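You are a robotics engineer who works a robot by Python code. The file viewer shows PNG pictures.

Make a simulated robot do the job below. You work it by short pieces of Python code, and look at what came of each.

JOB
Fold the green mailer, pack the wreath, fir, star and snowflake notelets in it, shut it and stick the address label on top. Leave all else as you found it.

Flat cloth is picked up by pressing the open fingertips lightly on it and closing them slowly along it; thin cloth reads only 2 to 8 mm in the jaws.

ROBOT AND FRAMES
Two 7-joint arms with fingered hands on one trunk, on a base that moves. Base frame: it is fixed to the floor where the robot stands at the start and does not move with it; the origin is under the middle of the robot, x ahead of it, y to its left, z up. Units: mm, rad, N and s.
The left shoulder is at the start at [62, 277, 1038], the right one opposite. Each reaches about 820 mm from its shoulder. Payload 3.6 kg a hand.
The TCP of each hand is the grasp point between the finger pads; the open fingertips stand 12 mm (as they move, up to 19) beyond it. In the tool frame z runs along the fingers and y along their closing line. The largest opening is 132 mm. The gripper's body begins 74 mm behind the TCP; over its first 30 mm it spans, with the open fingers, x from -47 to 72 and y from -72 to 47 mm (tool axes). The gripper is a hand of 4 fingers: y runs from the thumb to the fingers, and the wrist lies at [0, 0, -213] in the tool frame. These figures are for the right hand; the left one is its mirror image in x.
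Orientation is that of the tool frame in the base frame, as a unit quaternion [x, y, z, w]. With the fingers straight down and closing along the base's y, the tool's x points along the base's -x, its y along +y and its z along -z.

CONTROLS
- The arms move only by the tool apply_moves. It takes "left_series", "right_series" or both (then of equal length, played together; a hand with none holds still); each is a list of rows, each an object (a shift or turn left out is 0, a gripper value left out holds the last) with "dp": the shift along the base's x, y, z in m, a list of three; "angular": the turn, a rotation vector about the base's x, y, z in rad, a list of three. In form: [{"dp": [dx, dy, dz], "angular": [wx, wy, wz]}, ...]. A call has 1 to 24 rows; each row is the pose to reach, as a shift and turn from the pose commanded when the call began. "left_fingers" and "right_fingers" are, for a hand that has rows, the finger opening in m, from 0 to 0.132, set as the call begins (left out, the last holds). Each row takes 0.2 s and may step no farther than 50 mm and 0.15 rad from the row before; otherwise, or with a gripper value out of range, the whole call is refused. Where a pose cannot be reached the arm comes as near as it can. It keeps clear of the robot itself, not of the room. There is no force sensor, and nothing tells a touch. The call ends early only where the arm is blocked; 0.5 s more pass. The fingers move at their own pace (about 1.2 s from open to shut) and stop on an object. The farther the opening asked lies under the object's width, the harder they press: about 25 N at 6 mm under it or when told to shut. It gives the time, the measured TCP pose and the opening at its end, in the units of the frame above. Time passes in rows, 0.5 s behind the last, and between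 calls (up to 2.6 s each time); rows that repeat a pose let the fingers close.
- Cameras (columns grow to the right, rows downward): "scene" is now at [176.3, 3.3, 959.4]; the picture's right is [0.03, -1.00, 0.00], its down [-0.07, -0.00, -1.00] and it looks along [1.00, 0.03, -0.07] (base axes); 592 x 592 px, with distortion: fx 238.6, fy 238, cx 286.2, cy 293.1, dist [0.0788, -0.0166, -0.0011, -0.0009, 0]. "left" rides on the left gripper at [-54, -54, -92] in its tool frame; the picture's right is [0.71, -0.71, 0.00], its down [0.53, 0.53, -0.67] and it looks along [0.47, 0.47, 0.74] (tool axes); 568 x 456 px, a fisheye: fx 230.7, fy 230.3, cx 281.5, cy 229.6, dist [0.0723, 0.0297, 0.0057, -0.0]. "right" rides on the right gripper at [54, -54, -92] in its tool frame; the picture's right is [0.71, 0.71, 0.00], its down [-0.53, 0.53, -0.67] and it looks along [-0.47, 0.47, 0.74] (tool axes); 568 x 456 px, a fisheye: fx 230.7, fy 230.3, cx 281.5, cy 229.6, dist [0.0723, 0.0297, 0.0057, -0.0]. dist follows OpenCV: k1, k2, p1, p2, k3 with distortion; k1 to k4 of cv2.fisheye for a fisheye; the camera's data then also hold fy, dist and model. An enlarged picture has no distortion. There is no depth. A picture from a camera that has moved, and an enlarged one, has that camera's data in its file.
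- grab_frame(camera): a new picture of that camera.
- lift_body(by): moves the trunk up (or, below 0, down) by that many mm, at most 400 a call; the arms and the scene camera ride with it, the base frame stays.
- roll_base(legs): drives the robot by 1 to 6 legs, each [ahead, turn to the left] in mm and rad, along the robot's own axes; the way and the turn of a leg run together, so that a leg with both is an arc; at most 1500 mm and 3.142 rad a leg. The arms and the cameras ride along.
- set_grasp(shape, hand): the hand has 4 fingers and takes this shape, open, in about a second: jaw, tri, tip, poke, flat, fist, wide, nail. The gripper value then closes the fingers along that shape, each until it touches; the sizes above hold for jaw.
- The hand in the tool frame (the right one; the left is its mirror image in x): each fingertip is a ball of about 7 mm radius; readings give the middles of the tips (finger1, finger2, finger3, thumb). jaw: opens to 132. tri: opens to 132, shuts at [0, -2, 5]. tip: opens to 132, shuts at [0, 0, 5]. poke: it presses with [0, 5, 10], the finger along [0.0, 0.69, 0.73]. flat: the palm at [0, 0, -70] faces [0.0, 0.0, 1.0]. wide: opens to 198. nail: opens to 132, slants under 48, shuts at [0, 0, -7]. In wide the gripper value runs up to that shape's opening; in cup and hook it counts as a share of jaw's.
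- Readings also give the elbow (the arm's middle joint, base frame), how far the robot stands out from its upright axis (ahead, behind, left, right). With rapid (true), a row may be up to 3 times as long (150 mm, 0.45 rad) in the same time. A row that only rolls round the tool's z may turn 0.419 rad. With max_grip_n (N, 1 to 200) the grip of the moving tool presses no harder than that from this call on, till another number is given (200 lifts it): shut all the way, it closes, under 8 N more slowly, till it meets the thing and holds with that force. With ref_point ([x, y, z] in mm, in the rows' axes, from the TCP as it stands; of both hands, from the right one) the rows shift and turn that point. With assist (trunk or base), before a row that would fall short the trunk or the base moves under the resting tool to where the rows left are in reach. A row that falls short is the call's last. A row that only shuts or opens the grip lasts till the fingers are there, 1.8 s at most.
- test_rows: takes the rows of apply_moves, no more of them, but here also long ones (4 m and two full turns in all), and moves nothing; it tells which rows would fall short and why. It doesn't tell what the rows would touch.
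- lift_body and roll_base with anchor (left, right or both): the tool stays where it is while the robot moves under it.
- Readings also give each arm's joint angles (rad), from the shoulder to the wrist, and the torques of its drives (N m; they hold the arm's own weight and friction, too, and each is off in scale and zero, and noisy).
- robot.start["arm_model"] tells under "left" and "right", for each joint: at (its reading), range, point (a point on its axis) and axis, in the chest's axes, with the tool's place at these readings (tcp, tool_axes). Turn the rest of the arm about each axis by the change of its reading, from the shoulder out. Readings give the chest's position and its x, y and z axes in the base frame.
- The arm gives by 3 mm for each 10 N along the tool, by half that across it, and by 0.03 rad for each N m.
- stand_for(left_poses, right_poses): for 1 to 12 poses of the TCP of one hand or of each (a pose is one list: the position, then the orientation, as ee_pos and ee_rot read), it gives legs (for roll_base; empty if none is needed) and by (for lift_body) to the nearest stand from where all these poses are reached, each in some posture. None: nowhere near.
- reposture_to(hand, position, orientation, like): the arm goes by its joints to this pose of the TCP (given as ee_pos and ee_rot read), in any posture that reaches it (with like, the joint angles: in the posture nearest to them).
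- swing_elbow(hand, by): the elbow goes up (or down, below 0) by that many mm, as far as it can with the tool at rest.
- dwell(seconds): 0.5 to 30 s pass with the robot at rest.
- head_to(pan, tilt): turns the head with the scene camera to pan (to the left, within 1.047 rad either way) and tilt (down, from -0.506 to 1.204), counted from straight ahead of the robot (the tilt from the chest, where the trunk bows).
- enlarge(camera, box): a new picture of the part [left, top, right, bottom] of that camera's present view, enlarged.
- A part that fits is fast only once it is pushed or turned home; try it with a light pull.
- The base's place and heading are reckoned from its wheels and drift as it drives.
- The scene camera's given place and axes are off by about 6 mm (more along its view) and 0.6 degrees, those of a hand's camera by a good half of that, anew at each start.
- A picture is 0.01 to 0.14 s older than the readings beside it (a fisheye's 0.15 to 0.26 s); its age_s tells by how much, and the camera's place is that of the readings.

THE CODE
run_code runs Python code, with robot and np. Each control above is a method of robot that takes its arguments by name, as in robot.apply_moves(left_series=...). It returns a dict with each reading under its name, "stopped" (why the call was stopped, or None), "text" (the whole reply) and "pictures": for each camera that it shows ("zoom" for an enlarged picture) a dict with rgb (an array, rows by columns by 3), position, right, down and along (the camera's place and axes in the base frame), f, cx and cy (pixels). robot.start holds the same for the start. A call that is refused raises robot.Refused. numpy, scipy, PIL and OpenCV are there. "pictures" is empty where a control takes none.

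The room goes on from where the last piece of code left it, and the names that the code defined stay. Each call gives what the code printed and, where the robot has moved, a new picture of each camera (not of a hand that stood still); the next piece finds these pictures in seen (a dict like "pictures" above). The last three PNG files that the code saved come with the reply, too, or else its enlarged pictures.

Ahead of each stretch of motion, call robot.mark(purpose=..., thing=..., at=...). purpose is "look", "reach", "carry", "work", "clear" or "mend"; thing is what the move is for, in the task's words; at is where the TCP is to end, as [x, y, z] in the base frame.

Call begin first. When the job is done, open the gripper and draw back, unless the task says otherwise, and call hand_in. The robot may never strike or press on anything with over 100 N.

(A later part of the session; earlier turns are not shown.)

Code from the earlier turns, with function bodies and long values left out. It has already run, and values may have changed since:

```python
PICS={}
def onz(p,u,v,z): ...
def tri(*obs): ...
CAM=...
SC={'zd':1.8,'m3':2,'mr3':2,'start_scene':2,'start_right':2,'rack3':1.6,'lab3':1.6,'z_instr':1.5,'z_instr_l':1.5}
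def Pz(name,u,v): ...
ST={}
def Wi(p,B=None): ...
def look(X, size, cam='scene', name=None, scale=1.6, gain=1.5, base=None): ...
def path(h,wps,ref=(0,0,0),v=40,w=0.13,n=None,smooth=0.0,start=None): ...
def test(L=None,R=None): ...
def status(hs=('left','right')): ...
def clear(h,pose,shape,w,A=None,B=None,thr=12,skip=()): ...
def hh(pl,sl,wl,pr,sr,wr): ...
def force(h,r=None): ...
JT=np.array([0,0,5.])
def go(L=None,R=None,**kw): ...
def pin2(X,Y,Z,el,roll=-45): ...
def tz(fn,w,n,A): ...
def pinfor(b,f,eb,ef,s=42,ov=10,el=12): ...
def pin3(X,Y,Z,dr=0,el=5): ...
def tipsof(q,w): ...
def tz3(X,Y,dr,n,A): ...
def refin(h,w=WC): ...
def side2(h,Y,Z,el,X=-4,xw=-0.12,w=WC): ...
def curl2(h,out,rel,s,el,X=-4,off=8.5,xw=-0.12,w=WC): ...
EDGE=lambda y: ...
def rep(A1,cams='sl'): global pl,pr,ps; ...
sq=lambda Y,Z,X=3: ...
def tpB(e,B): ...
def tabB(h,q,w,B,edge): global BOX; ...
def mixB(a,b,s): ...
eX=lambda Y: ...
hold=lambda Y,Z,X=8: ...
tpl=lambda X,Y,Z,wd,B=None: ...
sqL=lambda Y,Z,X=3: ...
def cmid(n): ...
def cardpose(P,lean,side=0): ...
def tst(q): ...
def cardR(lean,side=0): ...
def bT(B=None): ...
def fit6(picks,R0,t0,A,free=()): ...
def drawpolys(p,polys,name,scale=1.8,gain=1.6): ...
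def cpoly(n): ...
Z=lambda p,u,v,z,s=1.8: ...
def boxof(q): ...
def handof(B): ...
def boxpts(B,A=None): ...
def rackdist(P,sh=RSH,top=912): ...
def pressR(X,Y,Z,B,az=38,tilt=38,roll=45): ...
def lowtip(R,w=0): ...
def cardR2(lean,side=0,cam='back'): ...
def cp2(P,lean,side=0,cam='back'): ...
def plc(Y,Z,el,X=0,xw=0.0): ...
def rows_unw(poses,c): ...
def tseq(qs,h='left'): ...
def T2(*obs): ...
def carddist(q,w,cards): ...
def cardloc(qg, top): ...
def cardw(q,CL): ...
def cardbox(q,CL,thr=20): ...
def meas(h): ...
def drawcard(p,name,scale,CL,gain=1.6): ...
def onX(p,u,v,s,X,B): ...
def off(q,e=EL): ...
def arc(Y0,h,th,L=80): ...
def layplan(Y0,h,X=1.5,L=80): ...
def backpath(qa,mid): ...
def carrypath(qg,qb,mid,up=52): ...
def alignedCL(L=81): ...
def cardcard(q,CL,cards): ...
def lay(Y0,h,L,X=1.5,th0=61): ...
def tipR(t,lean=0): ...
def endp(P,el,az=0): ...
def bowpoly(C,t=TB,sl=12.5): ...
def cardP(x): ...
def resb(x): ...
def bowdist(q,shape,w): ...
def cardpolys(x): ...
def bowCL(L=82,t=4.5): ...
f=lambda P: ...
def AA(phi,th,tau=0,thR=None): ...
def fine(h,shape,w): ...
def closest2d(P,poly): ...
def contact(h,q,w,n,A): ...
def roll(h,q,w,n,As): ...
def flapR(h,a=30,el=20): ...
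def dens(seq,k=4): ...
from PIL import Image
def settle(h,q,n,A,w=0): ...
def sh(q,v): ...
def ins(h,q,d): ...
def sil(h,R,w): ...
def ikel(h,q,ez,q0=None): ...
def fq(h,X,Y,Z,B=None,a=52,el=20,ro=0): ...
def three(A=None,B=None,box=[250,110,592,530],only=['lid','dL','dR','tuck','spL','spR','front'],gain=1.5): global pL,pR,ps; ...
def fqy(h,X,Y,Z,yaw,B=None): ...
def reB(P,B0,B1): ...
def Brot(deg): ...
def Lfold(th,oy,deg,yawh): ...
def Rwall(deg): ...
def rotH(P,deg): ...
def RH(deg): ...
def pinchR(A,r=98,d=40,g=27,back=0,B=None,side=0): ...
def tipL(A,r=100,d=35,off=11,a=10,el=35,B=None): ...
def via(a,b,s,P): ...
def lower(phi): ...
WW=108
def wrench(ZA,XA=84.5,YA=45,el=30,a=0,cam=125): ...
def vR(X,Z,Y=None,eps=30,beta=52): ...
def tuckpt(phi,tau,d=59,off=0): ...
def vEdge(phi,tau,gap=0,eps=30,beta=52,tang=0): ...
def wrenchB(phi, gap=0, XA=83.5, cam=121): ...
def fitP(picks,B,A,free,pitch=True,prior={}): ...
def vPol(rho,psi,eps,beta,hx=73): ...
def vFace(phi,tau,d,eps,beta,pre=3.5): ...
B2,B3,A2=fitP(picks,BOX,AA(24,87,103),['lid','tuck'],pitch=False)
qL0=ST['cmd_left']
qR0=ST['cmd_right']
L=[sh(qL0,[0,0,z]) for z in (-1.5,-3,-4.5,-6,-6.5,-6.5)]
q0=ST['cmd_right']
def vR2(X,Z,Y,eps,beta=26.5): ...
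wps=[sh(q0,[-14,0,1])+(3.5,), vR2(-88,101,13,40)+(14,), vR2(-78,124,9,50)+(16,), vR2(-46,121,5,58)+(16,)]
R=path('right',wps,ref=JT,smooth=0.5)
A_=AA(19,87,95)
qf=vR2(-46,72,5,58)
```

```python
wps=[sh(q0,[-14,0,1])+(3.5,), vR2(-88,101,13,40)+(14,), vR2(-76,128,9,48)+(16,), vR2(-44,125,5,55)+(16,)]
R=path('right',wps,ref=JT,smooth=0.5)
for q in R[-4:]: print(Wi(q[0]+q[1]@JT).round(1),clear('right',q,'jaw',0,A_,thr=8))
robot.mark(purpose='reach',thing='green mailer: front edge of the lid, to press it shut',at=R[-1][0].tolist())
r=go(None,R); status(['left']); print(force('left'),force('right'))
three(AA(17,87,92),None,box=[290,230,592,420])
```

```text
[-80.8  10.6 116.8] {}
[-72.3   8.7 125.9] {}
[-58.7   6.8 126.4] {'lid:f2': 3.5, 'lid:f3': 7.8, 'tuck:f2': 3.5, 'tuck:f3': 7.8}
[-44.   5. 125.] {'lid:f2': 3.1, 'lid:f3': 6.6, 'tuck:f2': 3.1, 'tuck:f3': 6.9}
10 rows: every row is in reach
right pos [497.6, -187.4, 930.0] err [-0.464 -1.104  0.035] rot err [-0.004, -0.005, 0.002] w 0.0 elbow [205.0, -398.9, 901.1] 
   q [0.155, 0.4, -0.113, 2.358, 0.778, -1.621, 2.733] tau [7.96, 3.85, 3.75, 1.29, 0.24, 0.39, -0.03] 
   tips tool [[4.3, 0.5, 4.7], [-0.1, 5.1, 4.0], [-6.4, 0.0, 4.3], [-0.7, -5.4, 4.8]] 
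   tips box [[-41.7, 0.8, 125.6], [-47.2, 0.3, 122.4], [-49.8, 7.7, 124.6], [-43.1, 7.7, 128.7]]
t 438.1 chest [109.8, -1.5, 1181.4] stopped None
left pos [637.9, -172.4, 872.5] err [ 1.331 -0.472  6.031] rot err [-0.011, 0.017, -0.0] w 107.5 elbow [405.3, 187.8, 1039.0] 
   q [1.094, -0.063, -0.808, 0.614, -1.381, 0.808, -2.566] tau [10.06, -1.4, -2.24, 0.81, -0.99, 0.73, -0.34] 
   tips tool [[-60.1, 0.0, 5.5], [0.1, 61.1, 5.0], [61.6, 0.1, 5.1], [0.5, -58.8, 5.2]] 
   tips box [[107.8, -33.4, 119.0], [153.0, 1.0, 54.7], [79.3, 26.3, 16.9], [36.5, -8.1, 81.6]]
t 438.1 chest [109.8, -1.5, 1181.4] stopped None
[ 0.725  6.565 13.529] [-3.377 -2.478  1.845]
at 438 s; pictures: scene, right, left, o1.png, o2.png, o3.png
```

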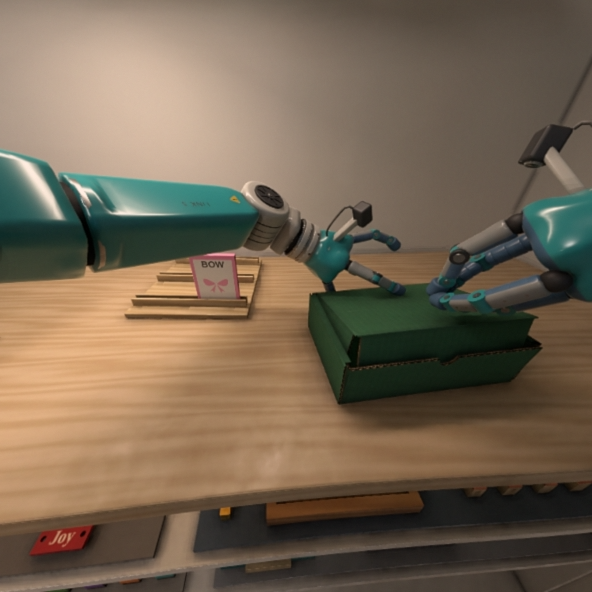

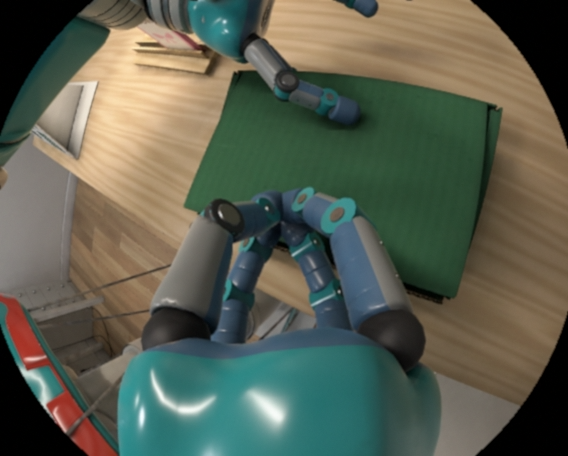

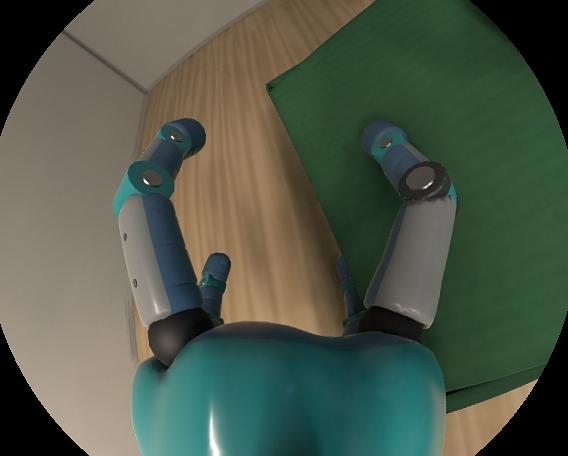

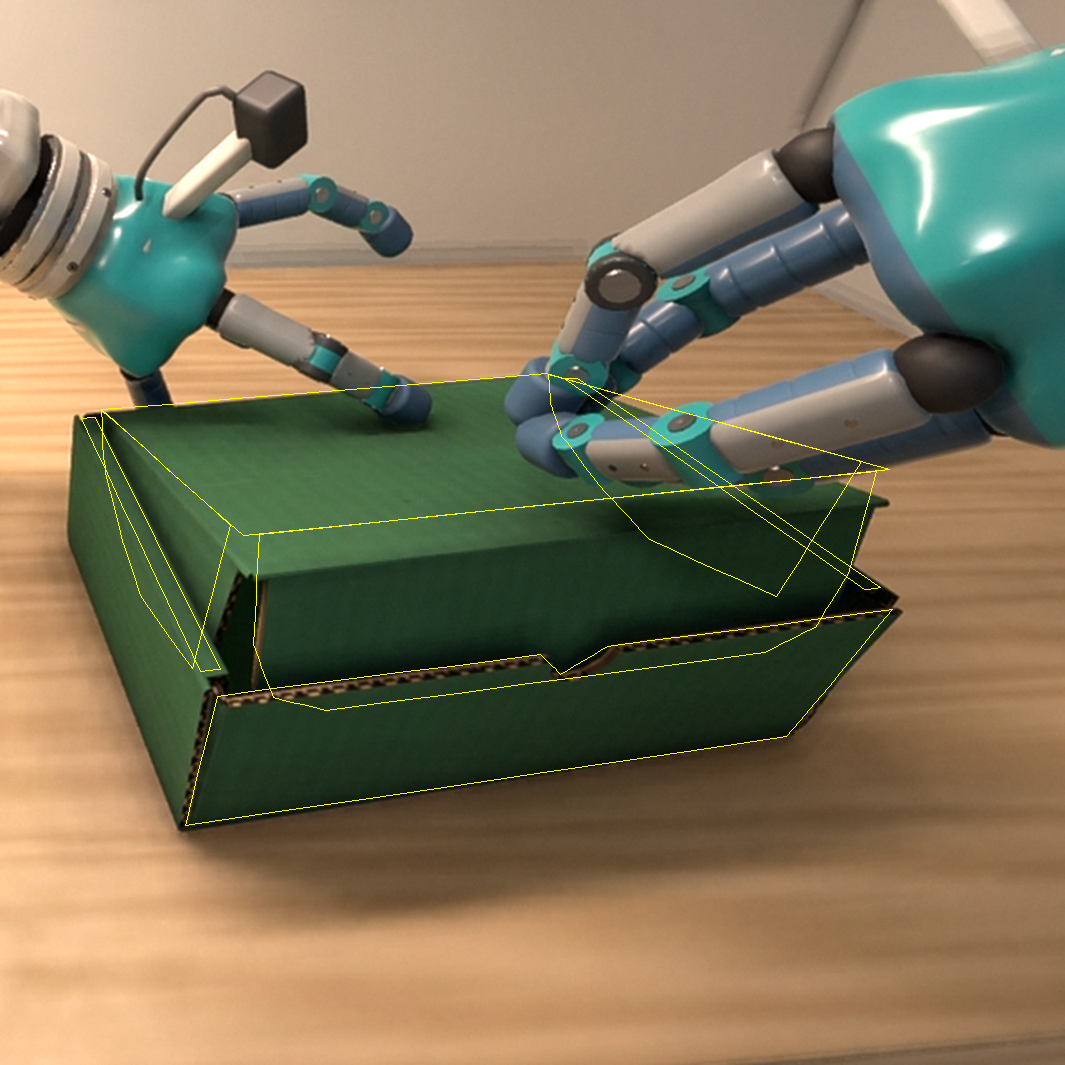

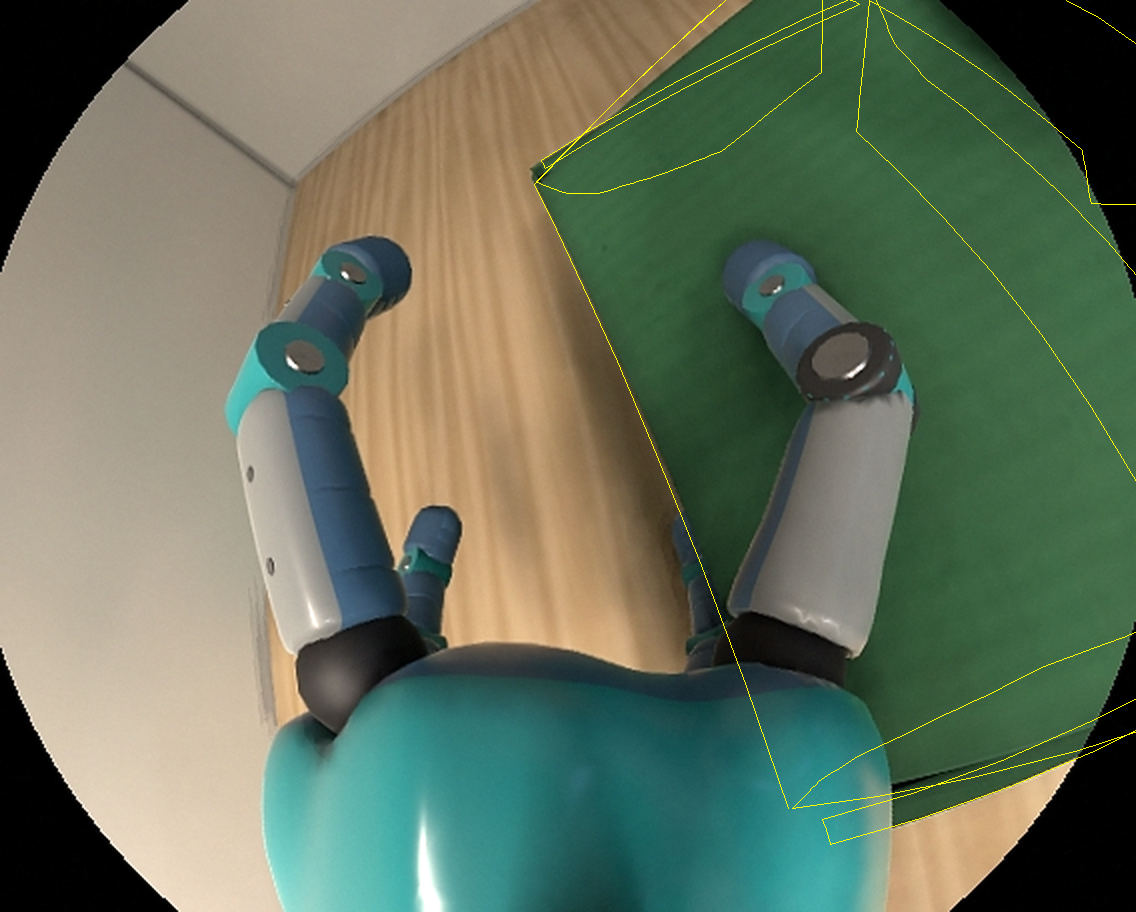

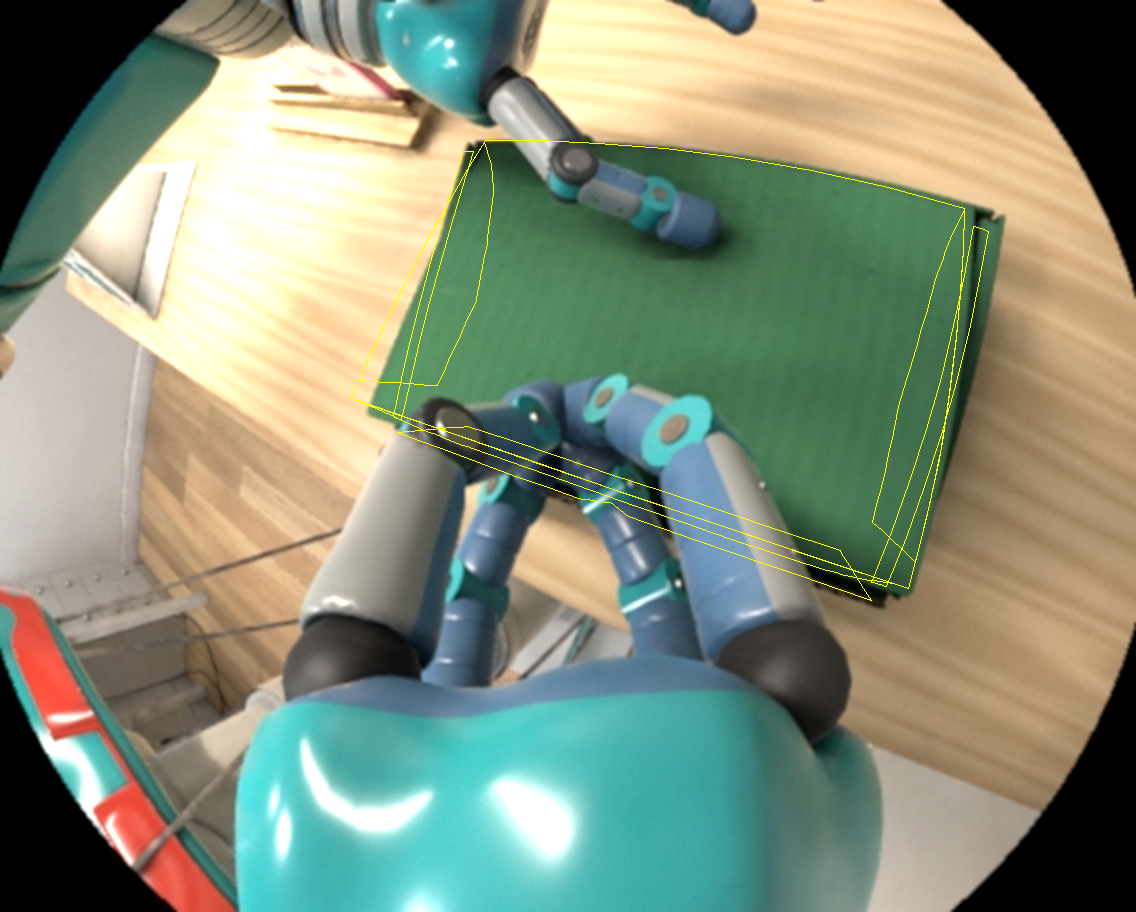

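```python
q1=ST['cmd_right']; qL0=ST['cmd_left']
zs=[114,103,96,90,84,79,75,72.5,71.5,71.5]
R=[vR2(-44-2*min(1,(125-z)/40),z,5,55) for z in zs]
L=[sh(qL0,[0,0,z]) for z in (0,0,0.5,1.5,2.5,3.5,4,4,4,4)]
robot.mark(purpose='work',thing='green mailer: press the lid shut',at=R[-1][0].tolist())
r=go(L,R); print(force('left'),force('right'))
three(AA(0,87,85),None,box=[290,230,592,420])
```

```text
10 rows: every row is in reach
left pos [635.9, -173.1, 872.0] err [-0.669 -1.172  1.531] rot err [-0.003, 0.002, -0.002] w 107.3 elbow [402.4, 192.8, 1038.9] 
   q [1.084, -0.052, -0.826, 0.648, -1.401, 0.792, -2.545] tau [15.2, -0.74, 0.98, 3.24, 0.41, -0.13, 0.07] 
   tips tool [[-60.1, 0.0, 5.5], [0.1, 61.1, 5.0], [61.6, 0.1, 5.1], [0.1, -59.9, 5.1]] 
   tips box [[105.0, -34.2, 118.5], [151.2, 0.6, 55.2], [78.1, 26.2, 16.3], [33.3, -8.7, 80.8]]
right pos [495.1, -188.1, 878.6] err [-0.977 -1.577  2.135] rot err [-0.004, -0.003, 0.002] w 0.0 elbow [164.0, -395.2, 893.0] 
   q [0.038, 0.38, -0.161, 2.276, 0.716, -1.468, 2.616] tau [5.36, 3.29, 2.41, 0.79, 0.0, -0.05, -0.03] 
   tips tool [[4.3, 0.5, 4.7], [0.0, 4.1, 3.8], [-6.4, 0.0, 4.3], [-0.7, -5.4, 4.8]] 
   tips box [[-44.2, 0.4, 74.2], [-49.4, 0.4, 71.8], [-52.4, 7.3, 73.2], [-45.6, 7.3, 77.2]]
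t 440.4 chest [110.0, -1.7, 1181.5] stopped None
[-0.434  4.551  2.16 ] [-4.617 -3.404  6.821]
at 440 s; pictures: scene, right, o1.png, o2.png, o3.png
```

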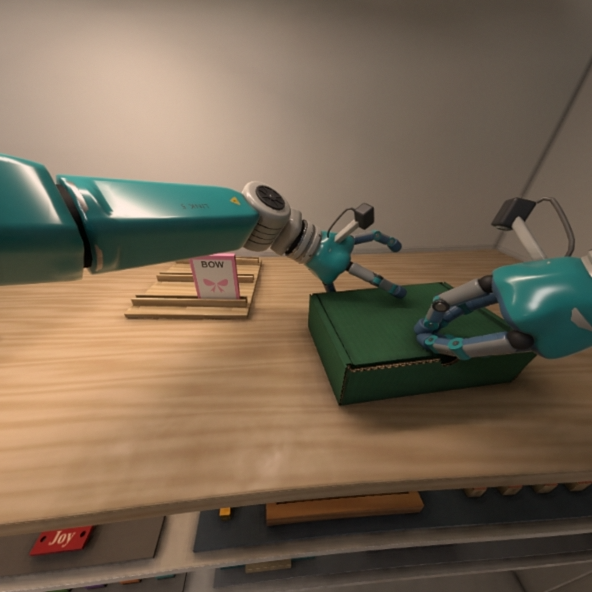

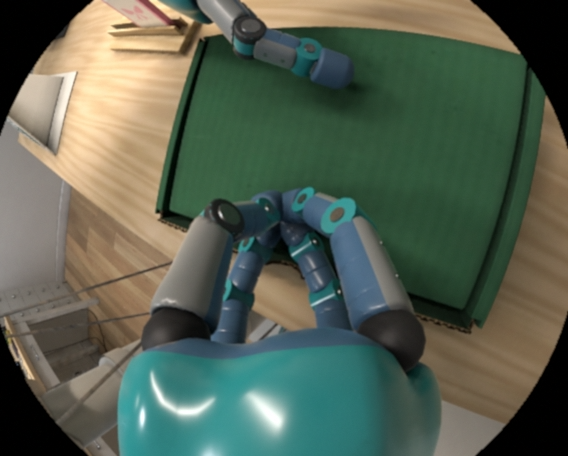

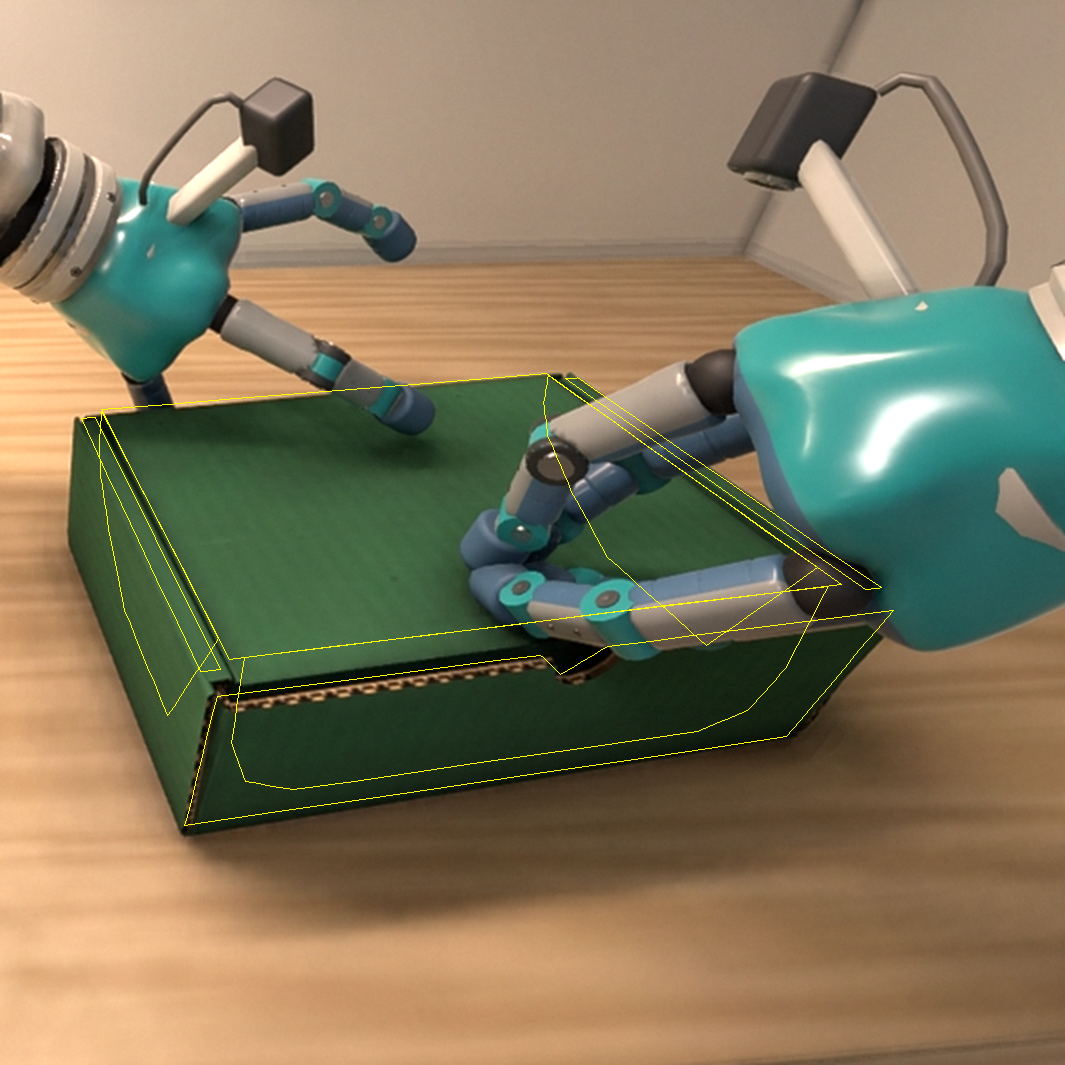

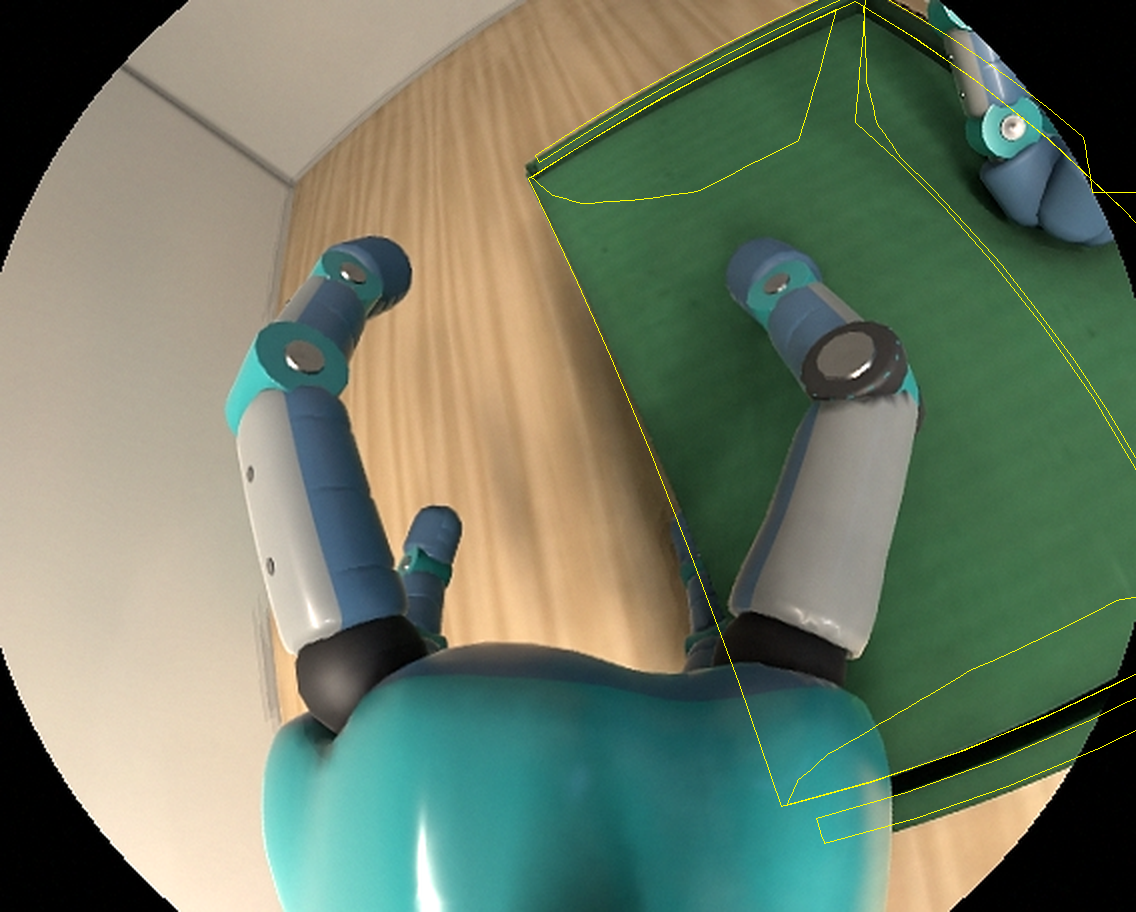

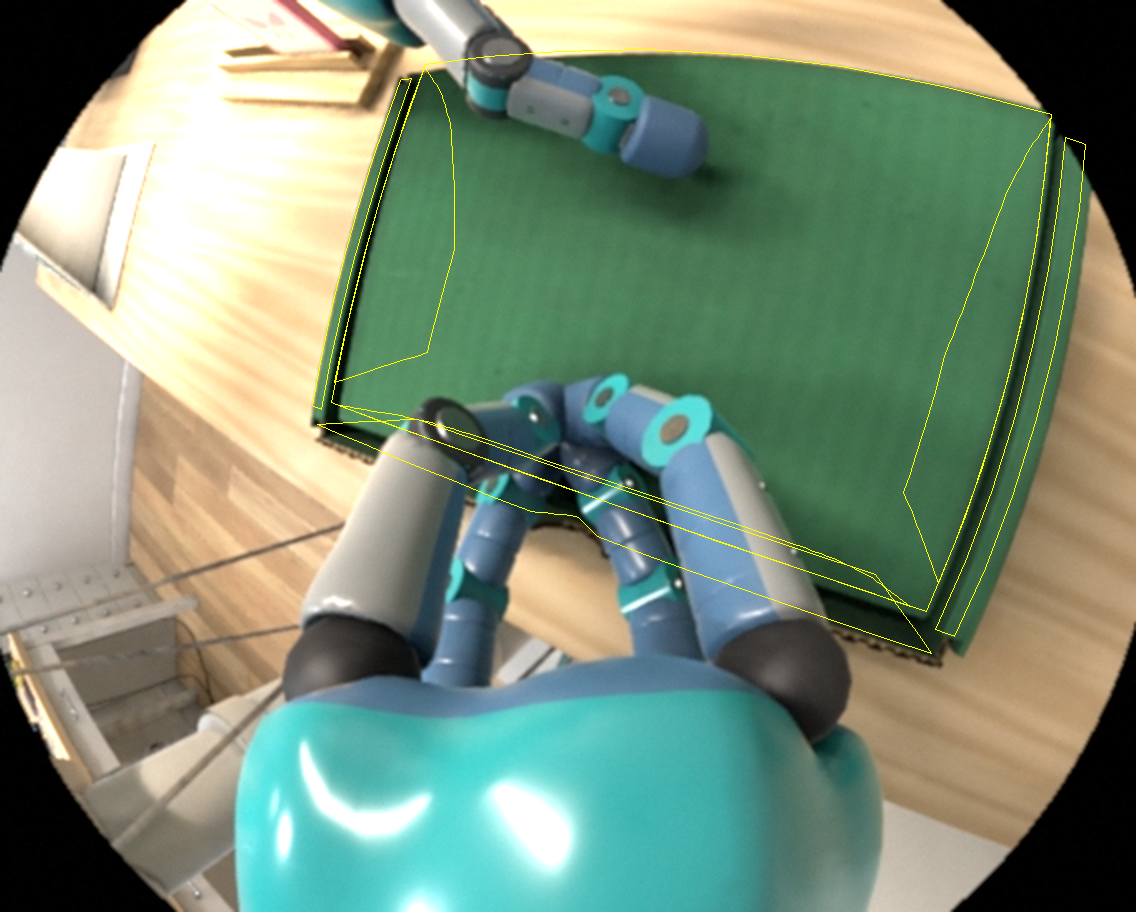

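```python
print({k:(CAM.get(k),SC.get(k),np.round(PICS[k]['position']).tolist()) for k in PICS if 'lab' in k or 'card' in k})
for i,n in enumerate(['lab3','lab4','labr4']):
    p=PICS[n]; s=SC.get(n,1); im=Image.fromarray(np.clip(p['rgb']*1.3,0,255).astype(np.uint8)); im.resize((int(im.width*s),int(im.height*s)),Image.LANCZOS).save(f'v{i}.png')
```

```text
{'lab3': ('left', 1.6, [411.0, 221.0, 1396.0]), 'lab4': ('left', 1.6, [515.0, 222.0, 1276.0]), 'labr4': ('right', 1.6, [341.0, -76.0, 1338.0])}
at 440 s; pictures: v0.png, v1.png, v2.png
```

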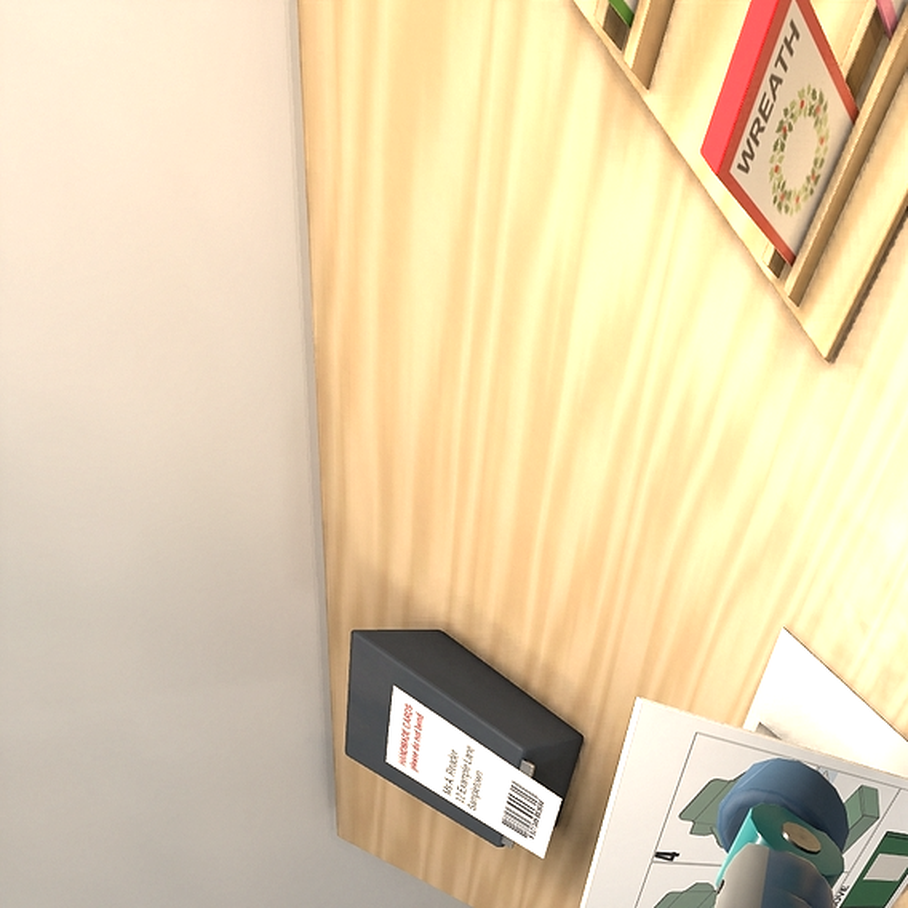

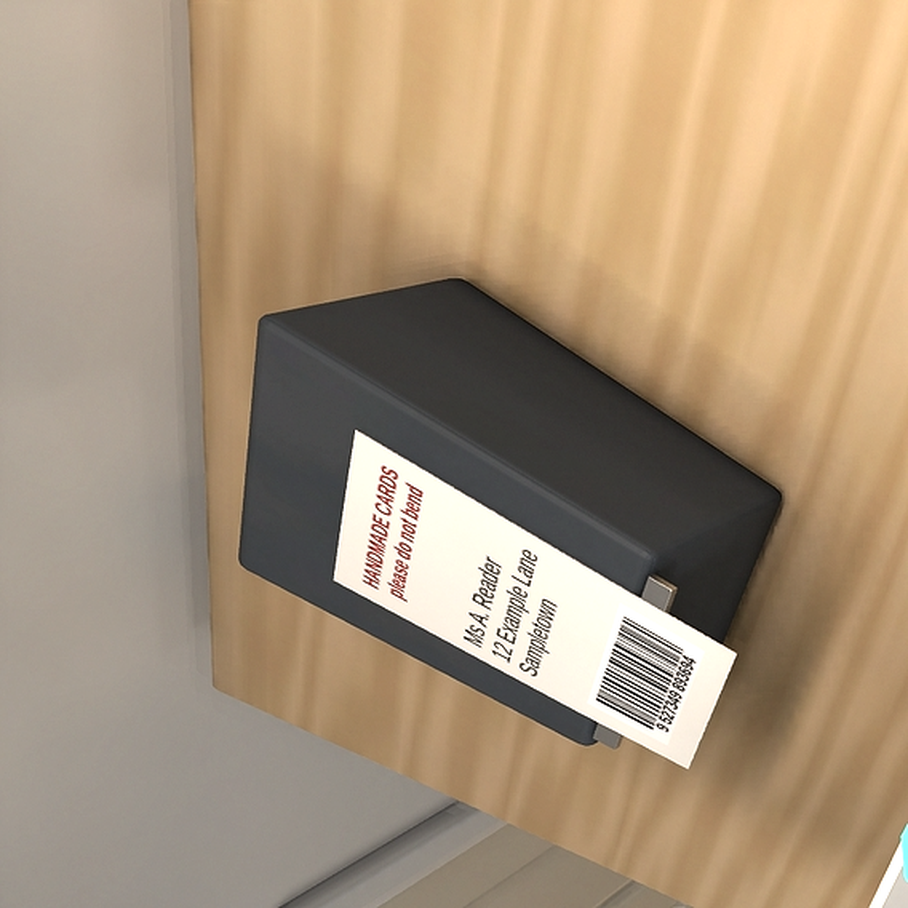

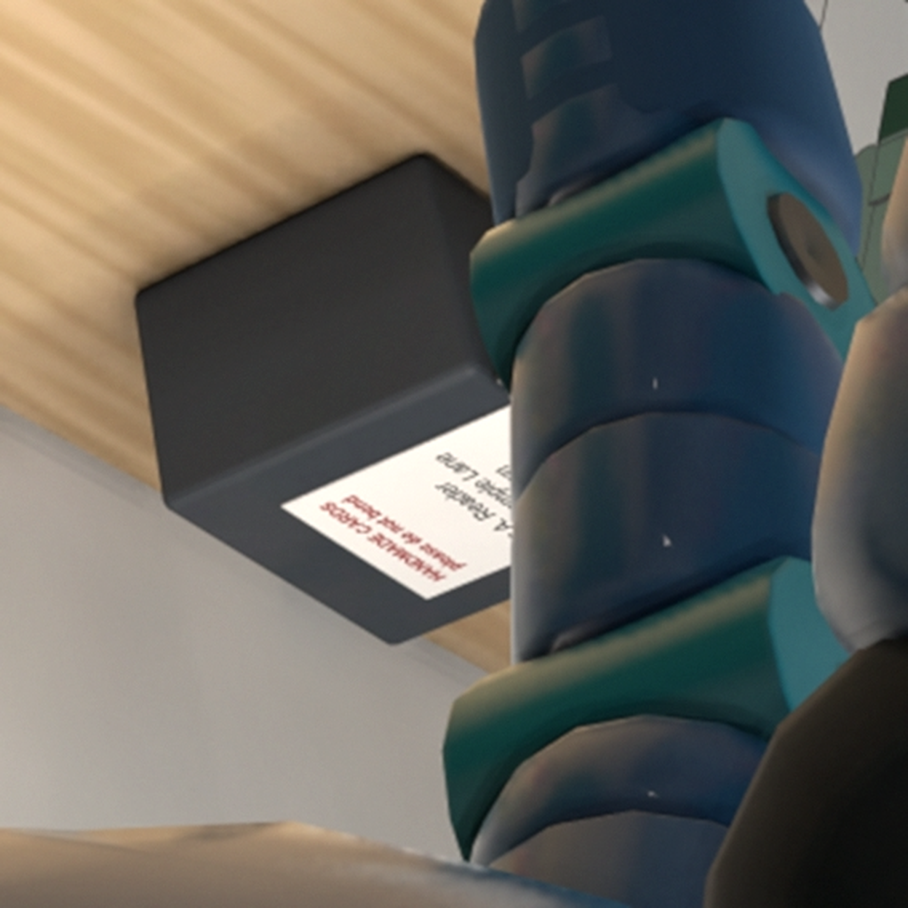

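```python
pts={'lab_far_R':[('lab3',394,686),('lab4',356,430),('labr4',282,506)],'lab_far_L':[('lab3',386,762),('lab4',333,579),('labr4',428,599)],
'lab_near_R':[('lab3',562,799),('lab4',737,652)],'lab_near_L':[('lab3',543,858),('lab4',689,768)],
'blk_back_R_top':[('lab3',352,632),('lab4',260,317),('labr4',167,503)],'blk_back_L_top':[('lab3',346,752),('lab4',240,563),('labr4',394,645)],
'blk_back_R_bot':[('lab3',440,630),('lab4',458,278),('labr4',136,294)],'blk_front_R_bot':[('lab3',584,737),('lab4',782,492),('labr4',426,153)],'blk_front_R_top':[('lab3',524,750),('lab4',653,556),('labr4',476,370)],
'blk_front_L_top':[('lab3',503,846),('lab4',592,745)],'bar_R':[('lab3',535,765),('lab4',676,587)]}
for k,v in pts.items(): print(k,tri(*[Pz(*x) for x in v]), onz(*Pz(*v[1]),800 if 'bot' in k else 873).round(1))
print([k for k in PICS])
```

```text
lab_far_R (array([777.698, 633.735, 885.412]), [0.7, 1.5, 1.7]) [786.8 645.2 873. ]
lab_far_L (array([779.512, 708.206, 885.338]), [0.8, 2.1, 2.2]) [788.6 720.9 873. ]
lab_near_R (array([672.066, 644.41 , 874.342]), [0.2, 0.2]) [672.4 645.6 873. ]
lab_near_L (array([672.168, 716.159, 877.965]), [0.4, 0.4]) [673.7 721.9 873. ]
blk_back_R_top (array([805.58 , 616.564, 880.355]), [0.9, 1.7, 1.9]) [811.8 622.2 873. ]
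blk_back_L_top (array([801.24 , 719.69 , 888.466]), [1.0, 1.9, 2.7]) [813.9 737.7 873. ]
blk_back_R_bot (array([803.932, 613.802, 812.58 ]), [0.8, 1.4, 2.1]) [813.  623.7 800. ]
blk_front_R_bot (array([699.26 , 616.758, 811.453]), [0.7, 2.2, 2.7]) [705.4 624.7 800. ]
blk_front_R_top (array([697.992, 614.775, 883.949]), [0.5, 2.0, 2.0]) [704.3 623.9 873. ]
blk_front_L_top (array([702.123, 729.775, 879.019]), [0.5, 0.5]) [705.5 738.  873. ]
bar_R (array([693.435, 627.171, 877.369]), [0.1, 0.1]) [695.5 631.7 873. ]
['start_scene', 'start_right', 'start_left', 's1', 'z_instr', 'z_instr_l', 'za', 'zb', 'zc', 's2', 'zd', 's3', 'r3', 'l3', 'm3', 'rack3', 'lab3', 'mr3', 'f1', 'f2', 's4', 'r4', 'l4', 'lab4', 'labr4', 'sk', 'sk2', 's5', 'r5', 'l5', 'pk', 'pk2', 'pk3', 'lh', 'lh2', 'n1', 'n2', 't1', 't2', 't3', 't4', 'r1', 'l1', 'hz', 'la', 'lb', 'rc', 'rt', 'sp1', 'sp2', 'sp3', 'la2', 'lb2', 'sp1b', 'la3', 'la4', 'la5', 'la6', 'la7', 'la8', 'la9', 'sp1c', 'rk2', 'ra', 'rl', 'rt2', 'rt3', 'rk3', 'rk4', 'rk5', 'pk6', 'snow_l', 'rk7', 'bw', 'pk7', 'ins', 'fl', 'fr', 'sl1', 'z1', 'z2', 'z3', 'zs']
at 440 s; pictures: none, as the robot has not moved
```

```python
for i,n in enumerate(['l3','l4','z_instr_l']):
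    p=PICS[n]; s=2 if p['rgb'].shape[1]<600 else 1.5; print(n,CAM.get(n),p['rgb'].shape,np.round(p['position']),s); im=Image.fromarray(np.clip(p['rgb']*1.2,0,255).astype(np.uint8)); im.resize((int(im.width*s),int(im.height*s)),Image.LANCZOS).save(f'v{i}.png')
```

```text
l3 left (456, 568, 3) [ 411.  221. 1396.] 2
l4 None (456, 568, 3) [ 515.  222. 1276.] 2
z_instr_l left (568, 568, 3) [ 410.  221. 1115.] 2
at 440 s; pictures: v0.png, v1.png, v2.png
```

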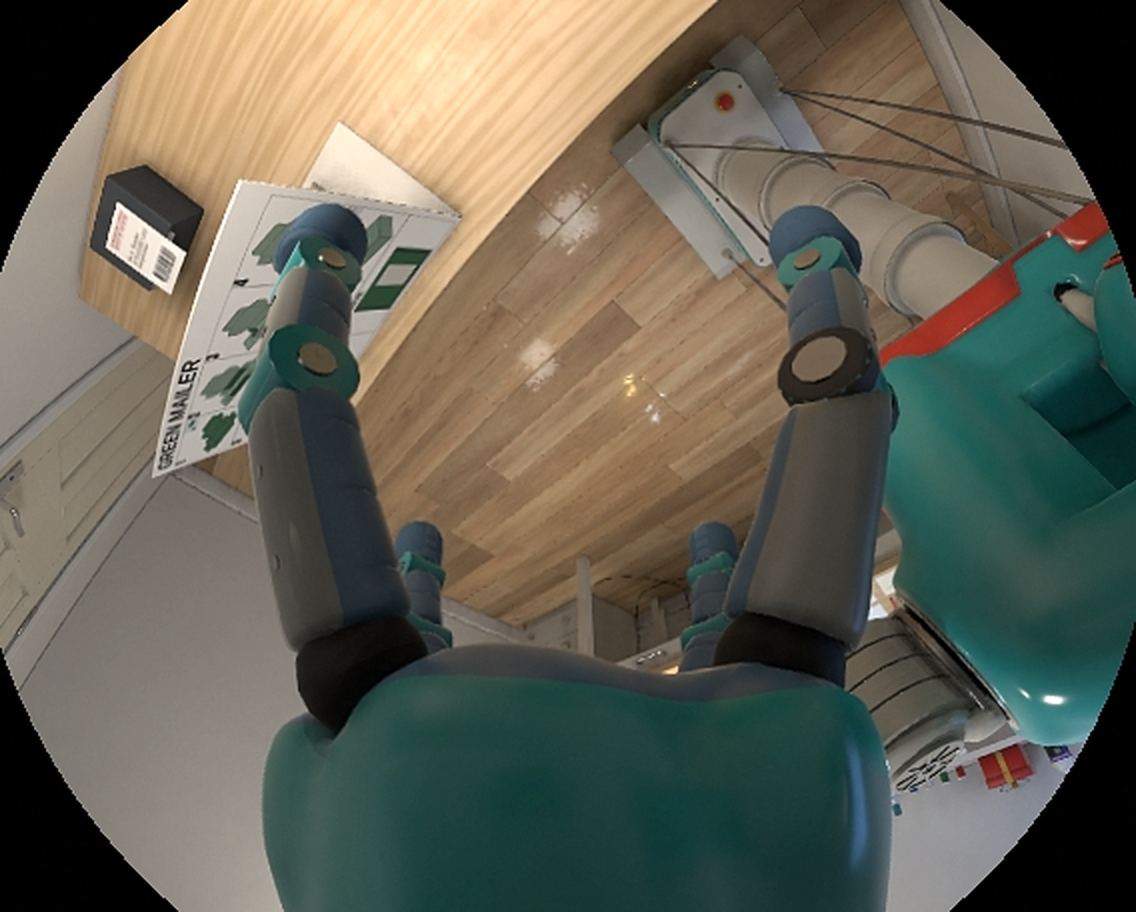

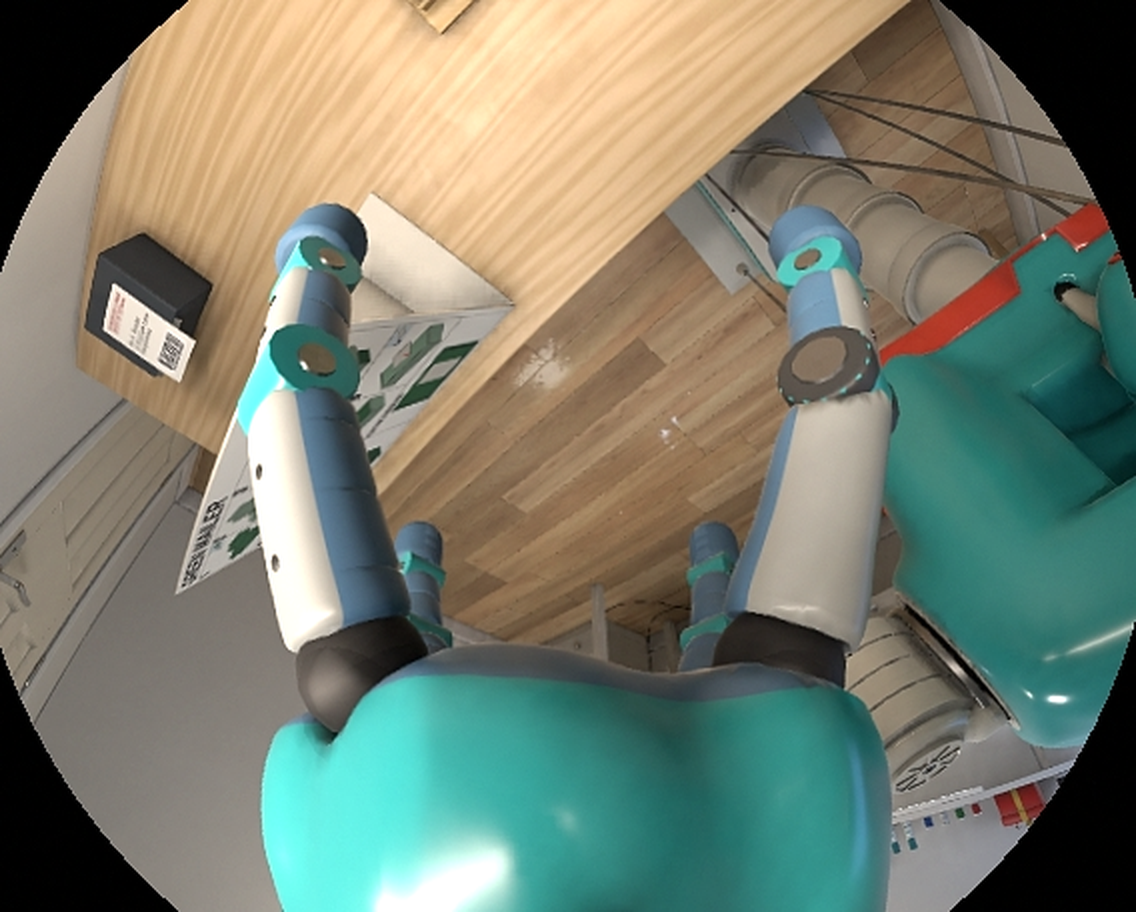

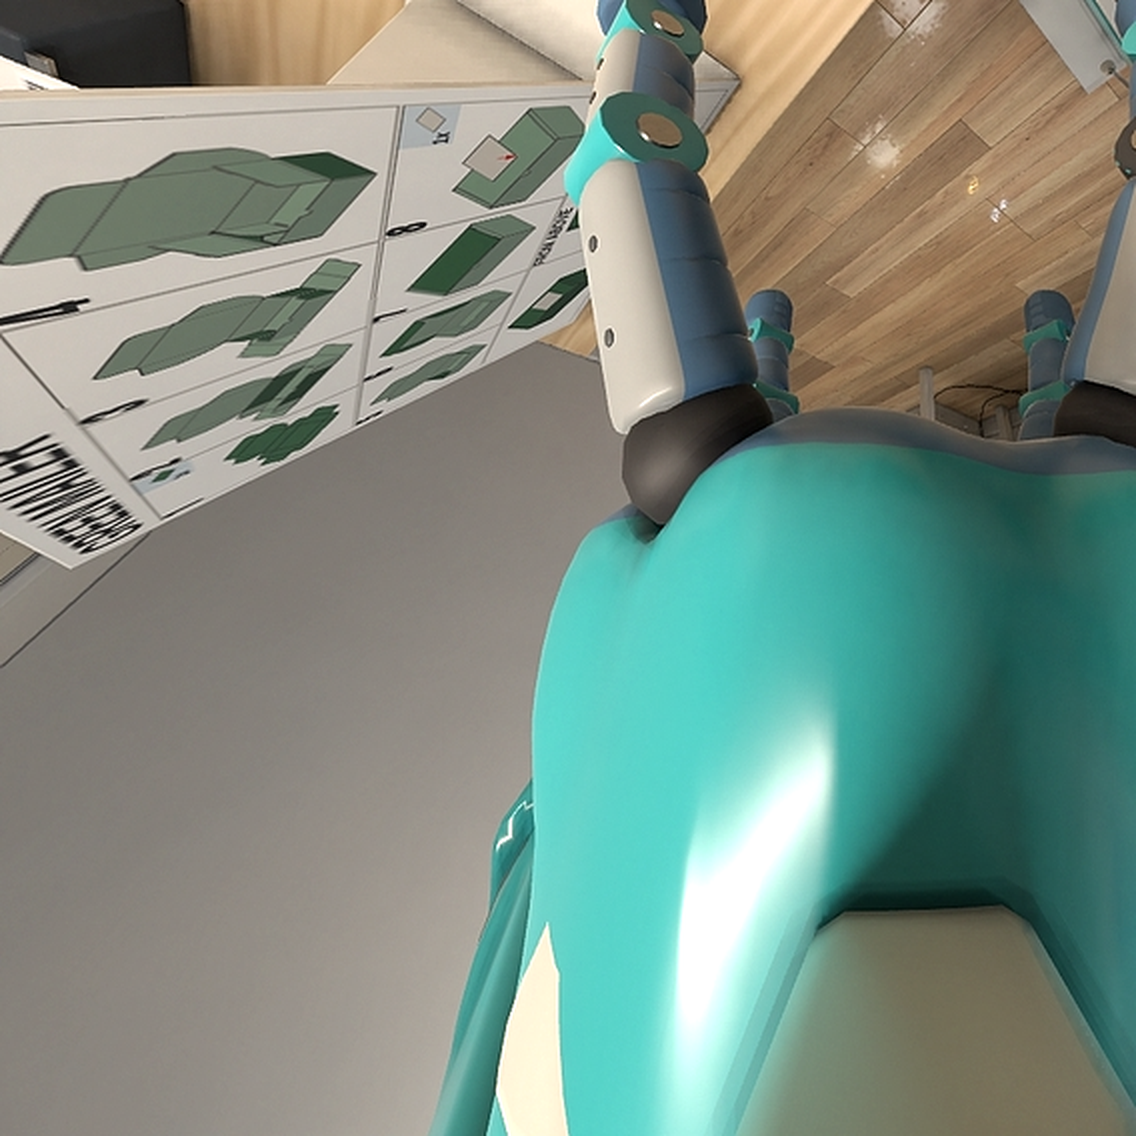

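```python
p=look([540,450,880],150,'right','st1',1.6,1.1)
print(np.round(p['position']))
m=robot.start['arm_model']['left']; print(m if len(str(m))<2500 else str(m)[:2500])
r=ST['r']; print({k:v for k,v in r.items() if 'stand' in k or 'chest' in k or 'base' in k or 'out' in k}); print(r['text'])
```

```text
[ 514. -226.  990.]
{'at': [1.51006, 1.2795, -0.65048, 2.07537, -1.09188, 2.01079, -0.28484], 'range': [[-1.15192, 2.96706], [-0.40143, 2.56563], [-2.56563, 2.56563], [0.03491, 2.51327], [-2.86234, 2.86234], [-2.00713, 2.00713], [-3.00197, 3.00197]], 'point': [[18.9, 214.5, 1.4], [39.0, 277.0, 19.5], [91.0, 352.2, 39.5], [228.5, 511.6, 104.5], [270.0, 444.3, 160.2], [311.6, 274.3, 248.0], [316.9, 274.3, 193.3]], 'axis': [[0.0003, -0.9553, -0.2956], [0.0599, -0.295, 0.9536], [-0.5562, -0.8032, -0.2135], [0.6233, -0.2332, -0.7464], [-0.2122, 0.8682, -0.4485], [0.9552, 0.2812, 0.0924], [-0.0962, 0.0, 0.9954]], 'slides': [False, False, False, False, False, False, False], 'tcp': [332.1, 274.3, 36.1], 'tool_axes': [[-0.9954, -0.0002, -0.0962], [-0.0002, 1.0, 0.0], [0.0962, 0.0, -0.9954]]}
{"left joints allow a turn about the tool's z of": [0.349, -5.585], "right joints allow a turn about the tool's z of": [0.873, -6.283], 'stands out': [604.0, 261.0, 355.0, 459.0], 'chest position': [110.0, -1.7, 1181.5], 'chest axes': [[0.9998, 0.0022, -0.0191], [-0.0022, 1.0, -0.0001], [0.0191, 0.0001, 0.9998]]}
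time: 440.4
left_ee_pos: [635.9, -173.1, 872.0]
left_ee_rot: [0.509, 0.7, -0.385, 0.321]
left_width: 107.3
left_shape: jaw
left_fingertips: [[-60.1, 0.0, 5.5], [0.1, 61.1, 5.0], [61.6, 0.1, 5.1], [0.1, -59.9, 5.1]]
left_joint angles: [1.084, -0.052, -0.826, 0.648, -1.401, 0.792, -2.545]
left_joint torques: [15.2, -0.74, 0.98, 3.24, 0.41, -0.13, 0.07]
left_elbow: [402.4, 192.8, 1038.9]
right_ee_pos: [495.1, -188.1, 878.6]
right_ee_rot: [0.9, -0.239, 0.17, -0.323]
right_width: 0.0
right_shape: jaw
right_fingertips: [[4.3, 0.5, 4.7], [0.0, 4.1, 3.8], [-6.4, 0.0, 4.3], [-0.7, -5.4, 4.8]]
right_joint angles: [0.038, 0.38, -0.161, 2.276, 0.716, -1.468, 2.616]
right_joint torques: [5.36, 3.29, 2.41, 0.79, 0.0, -0.05, -0.03]
right_elbow: [164.0, -395.2, 893.0]
left joints allow a turn about the tool's z of: [0.349, -5.585]
right joints allow a turn about the tool's z of: [0.873, -6.283]
trunk travel left (down, up): [-460.0, 216.0]
robot x, y, heading: [106.9, -0.9, 0.006]
stands out: [604.0, 261.0, 355.0, 459.0]
chest position: [110.0, -1.7, 1181.5]
chest axes: [[0.9998, 0.0022, -0.0191], [-0.0022, 1.0, -0.0001], [0.0191, 0.0001, 0.9998]]
head pan, tilt: [-0.051, 0.55]
at 440 s; pictures: st1.png
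```

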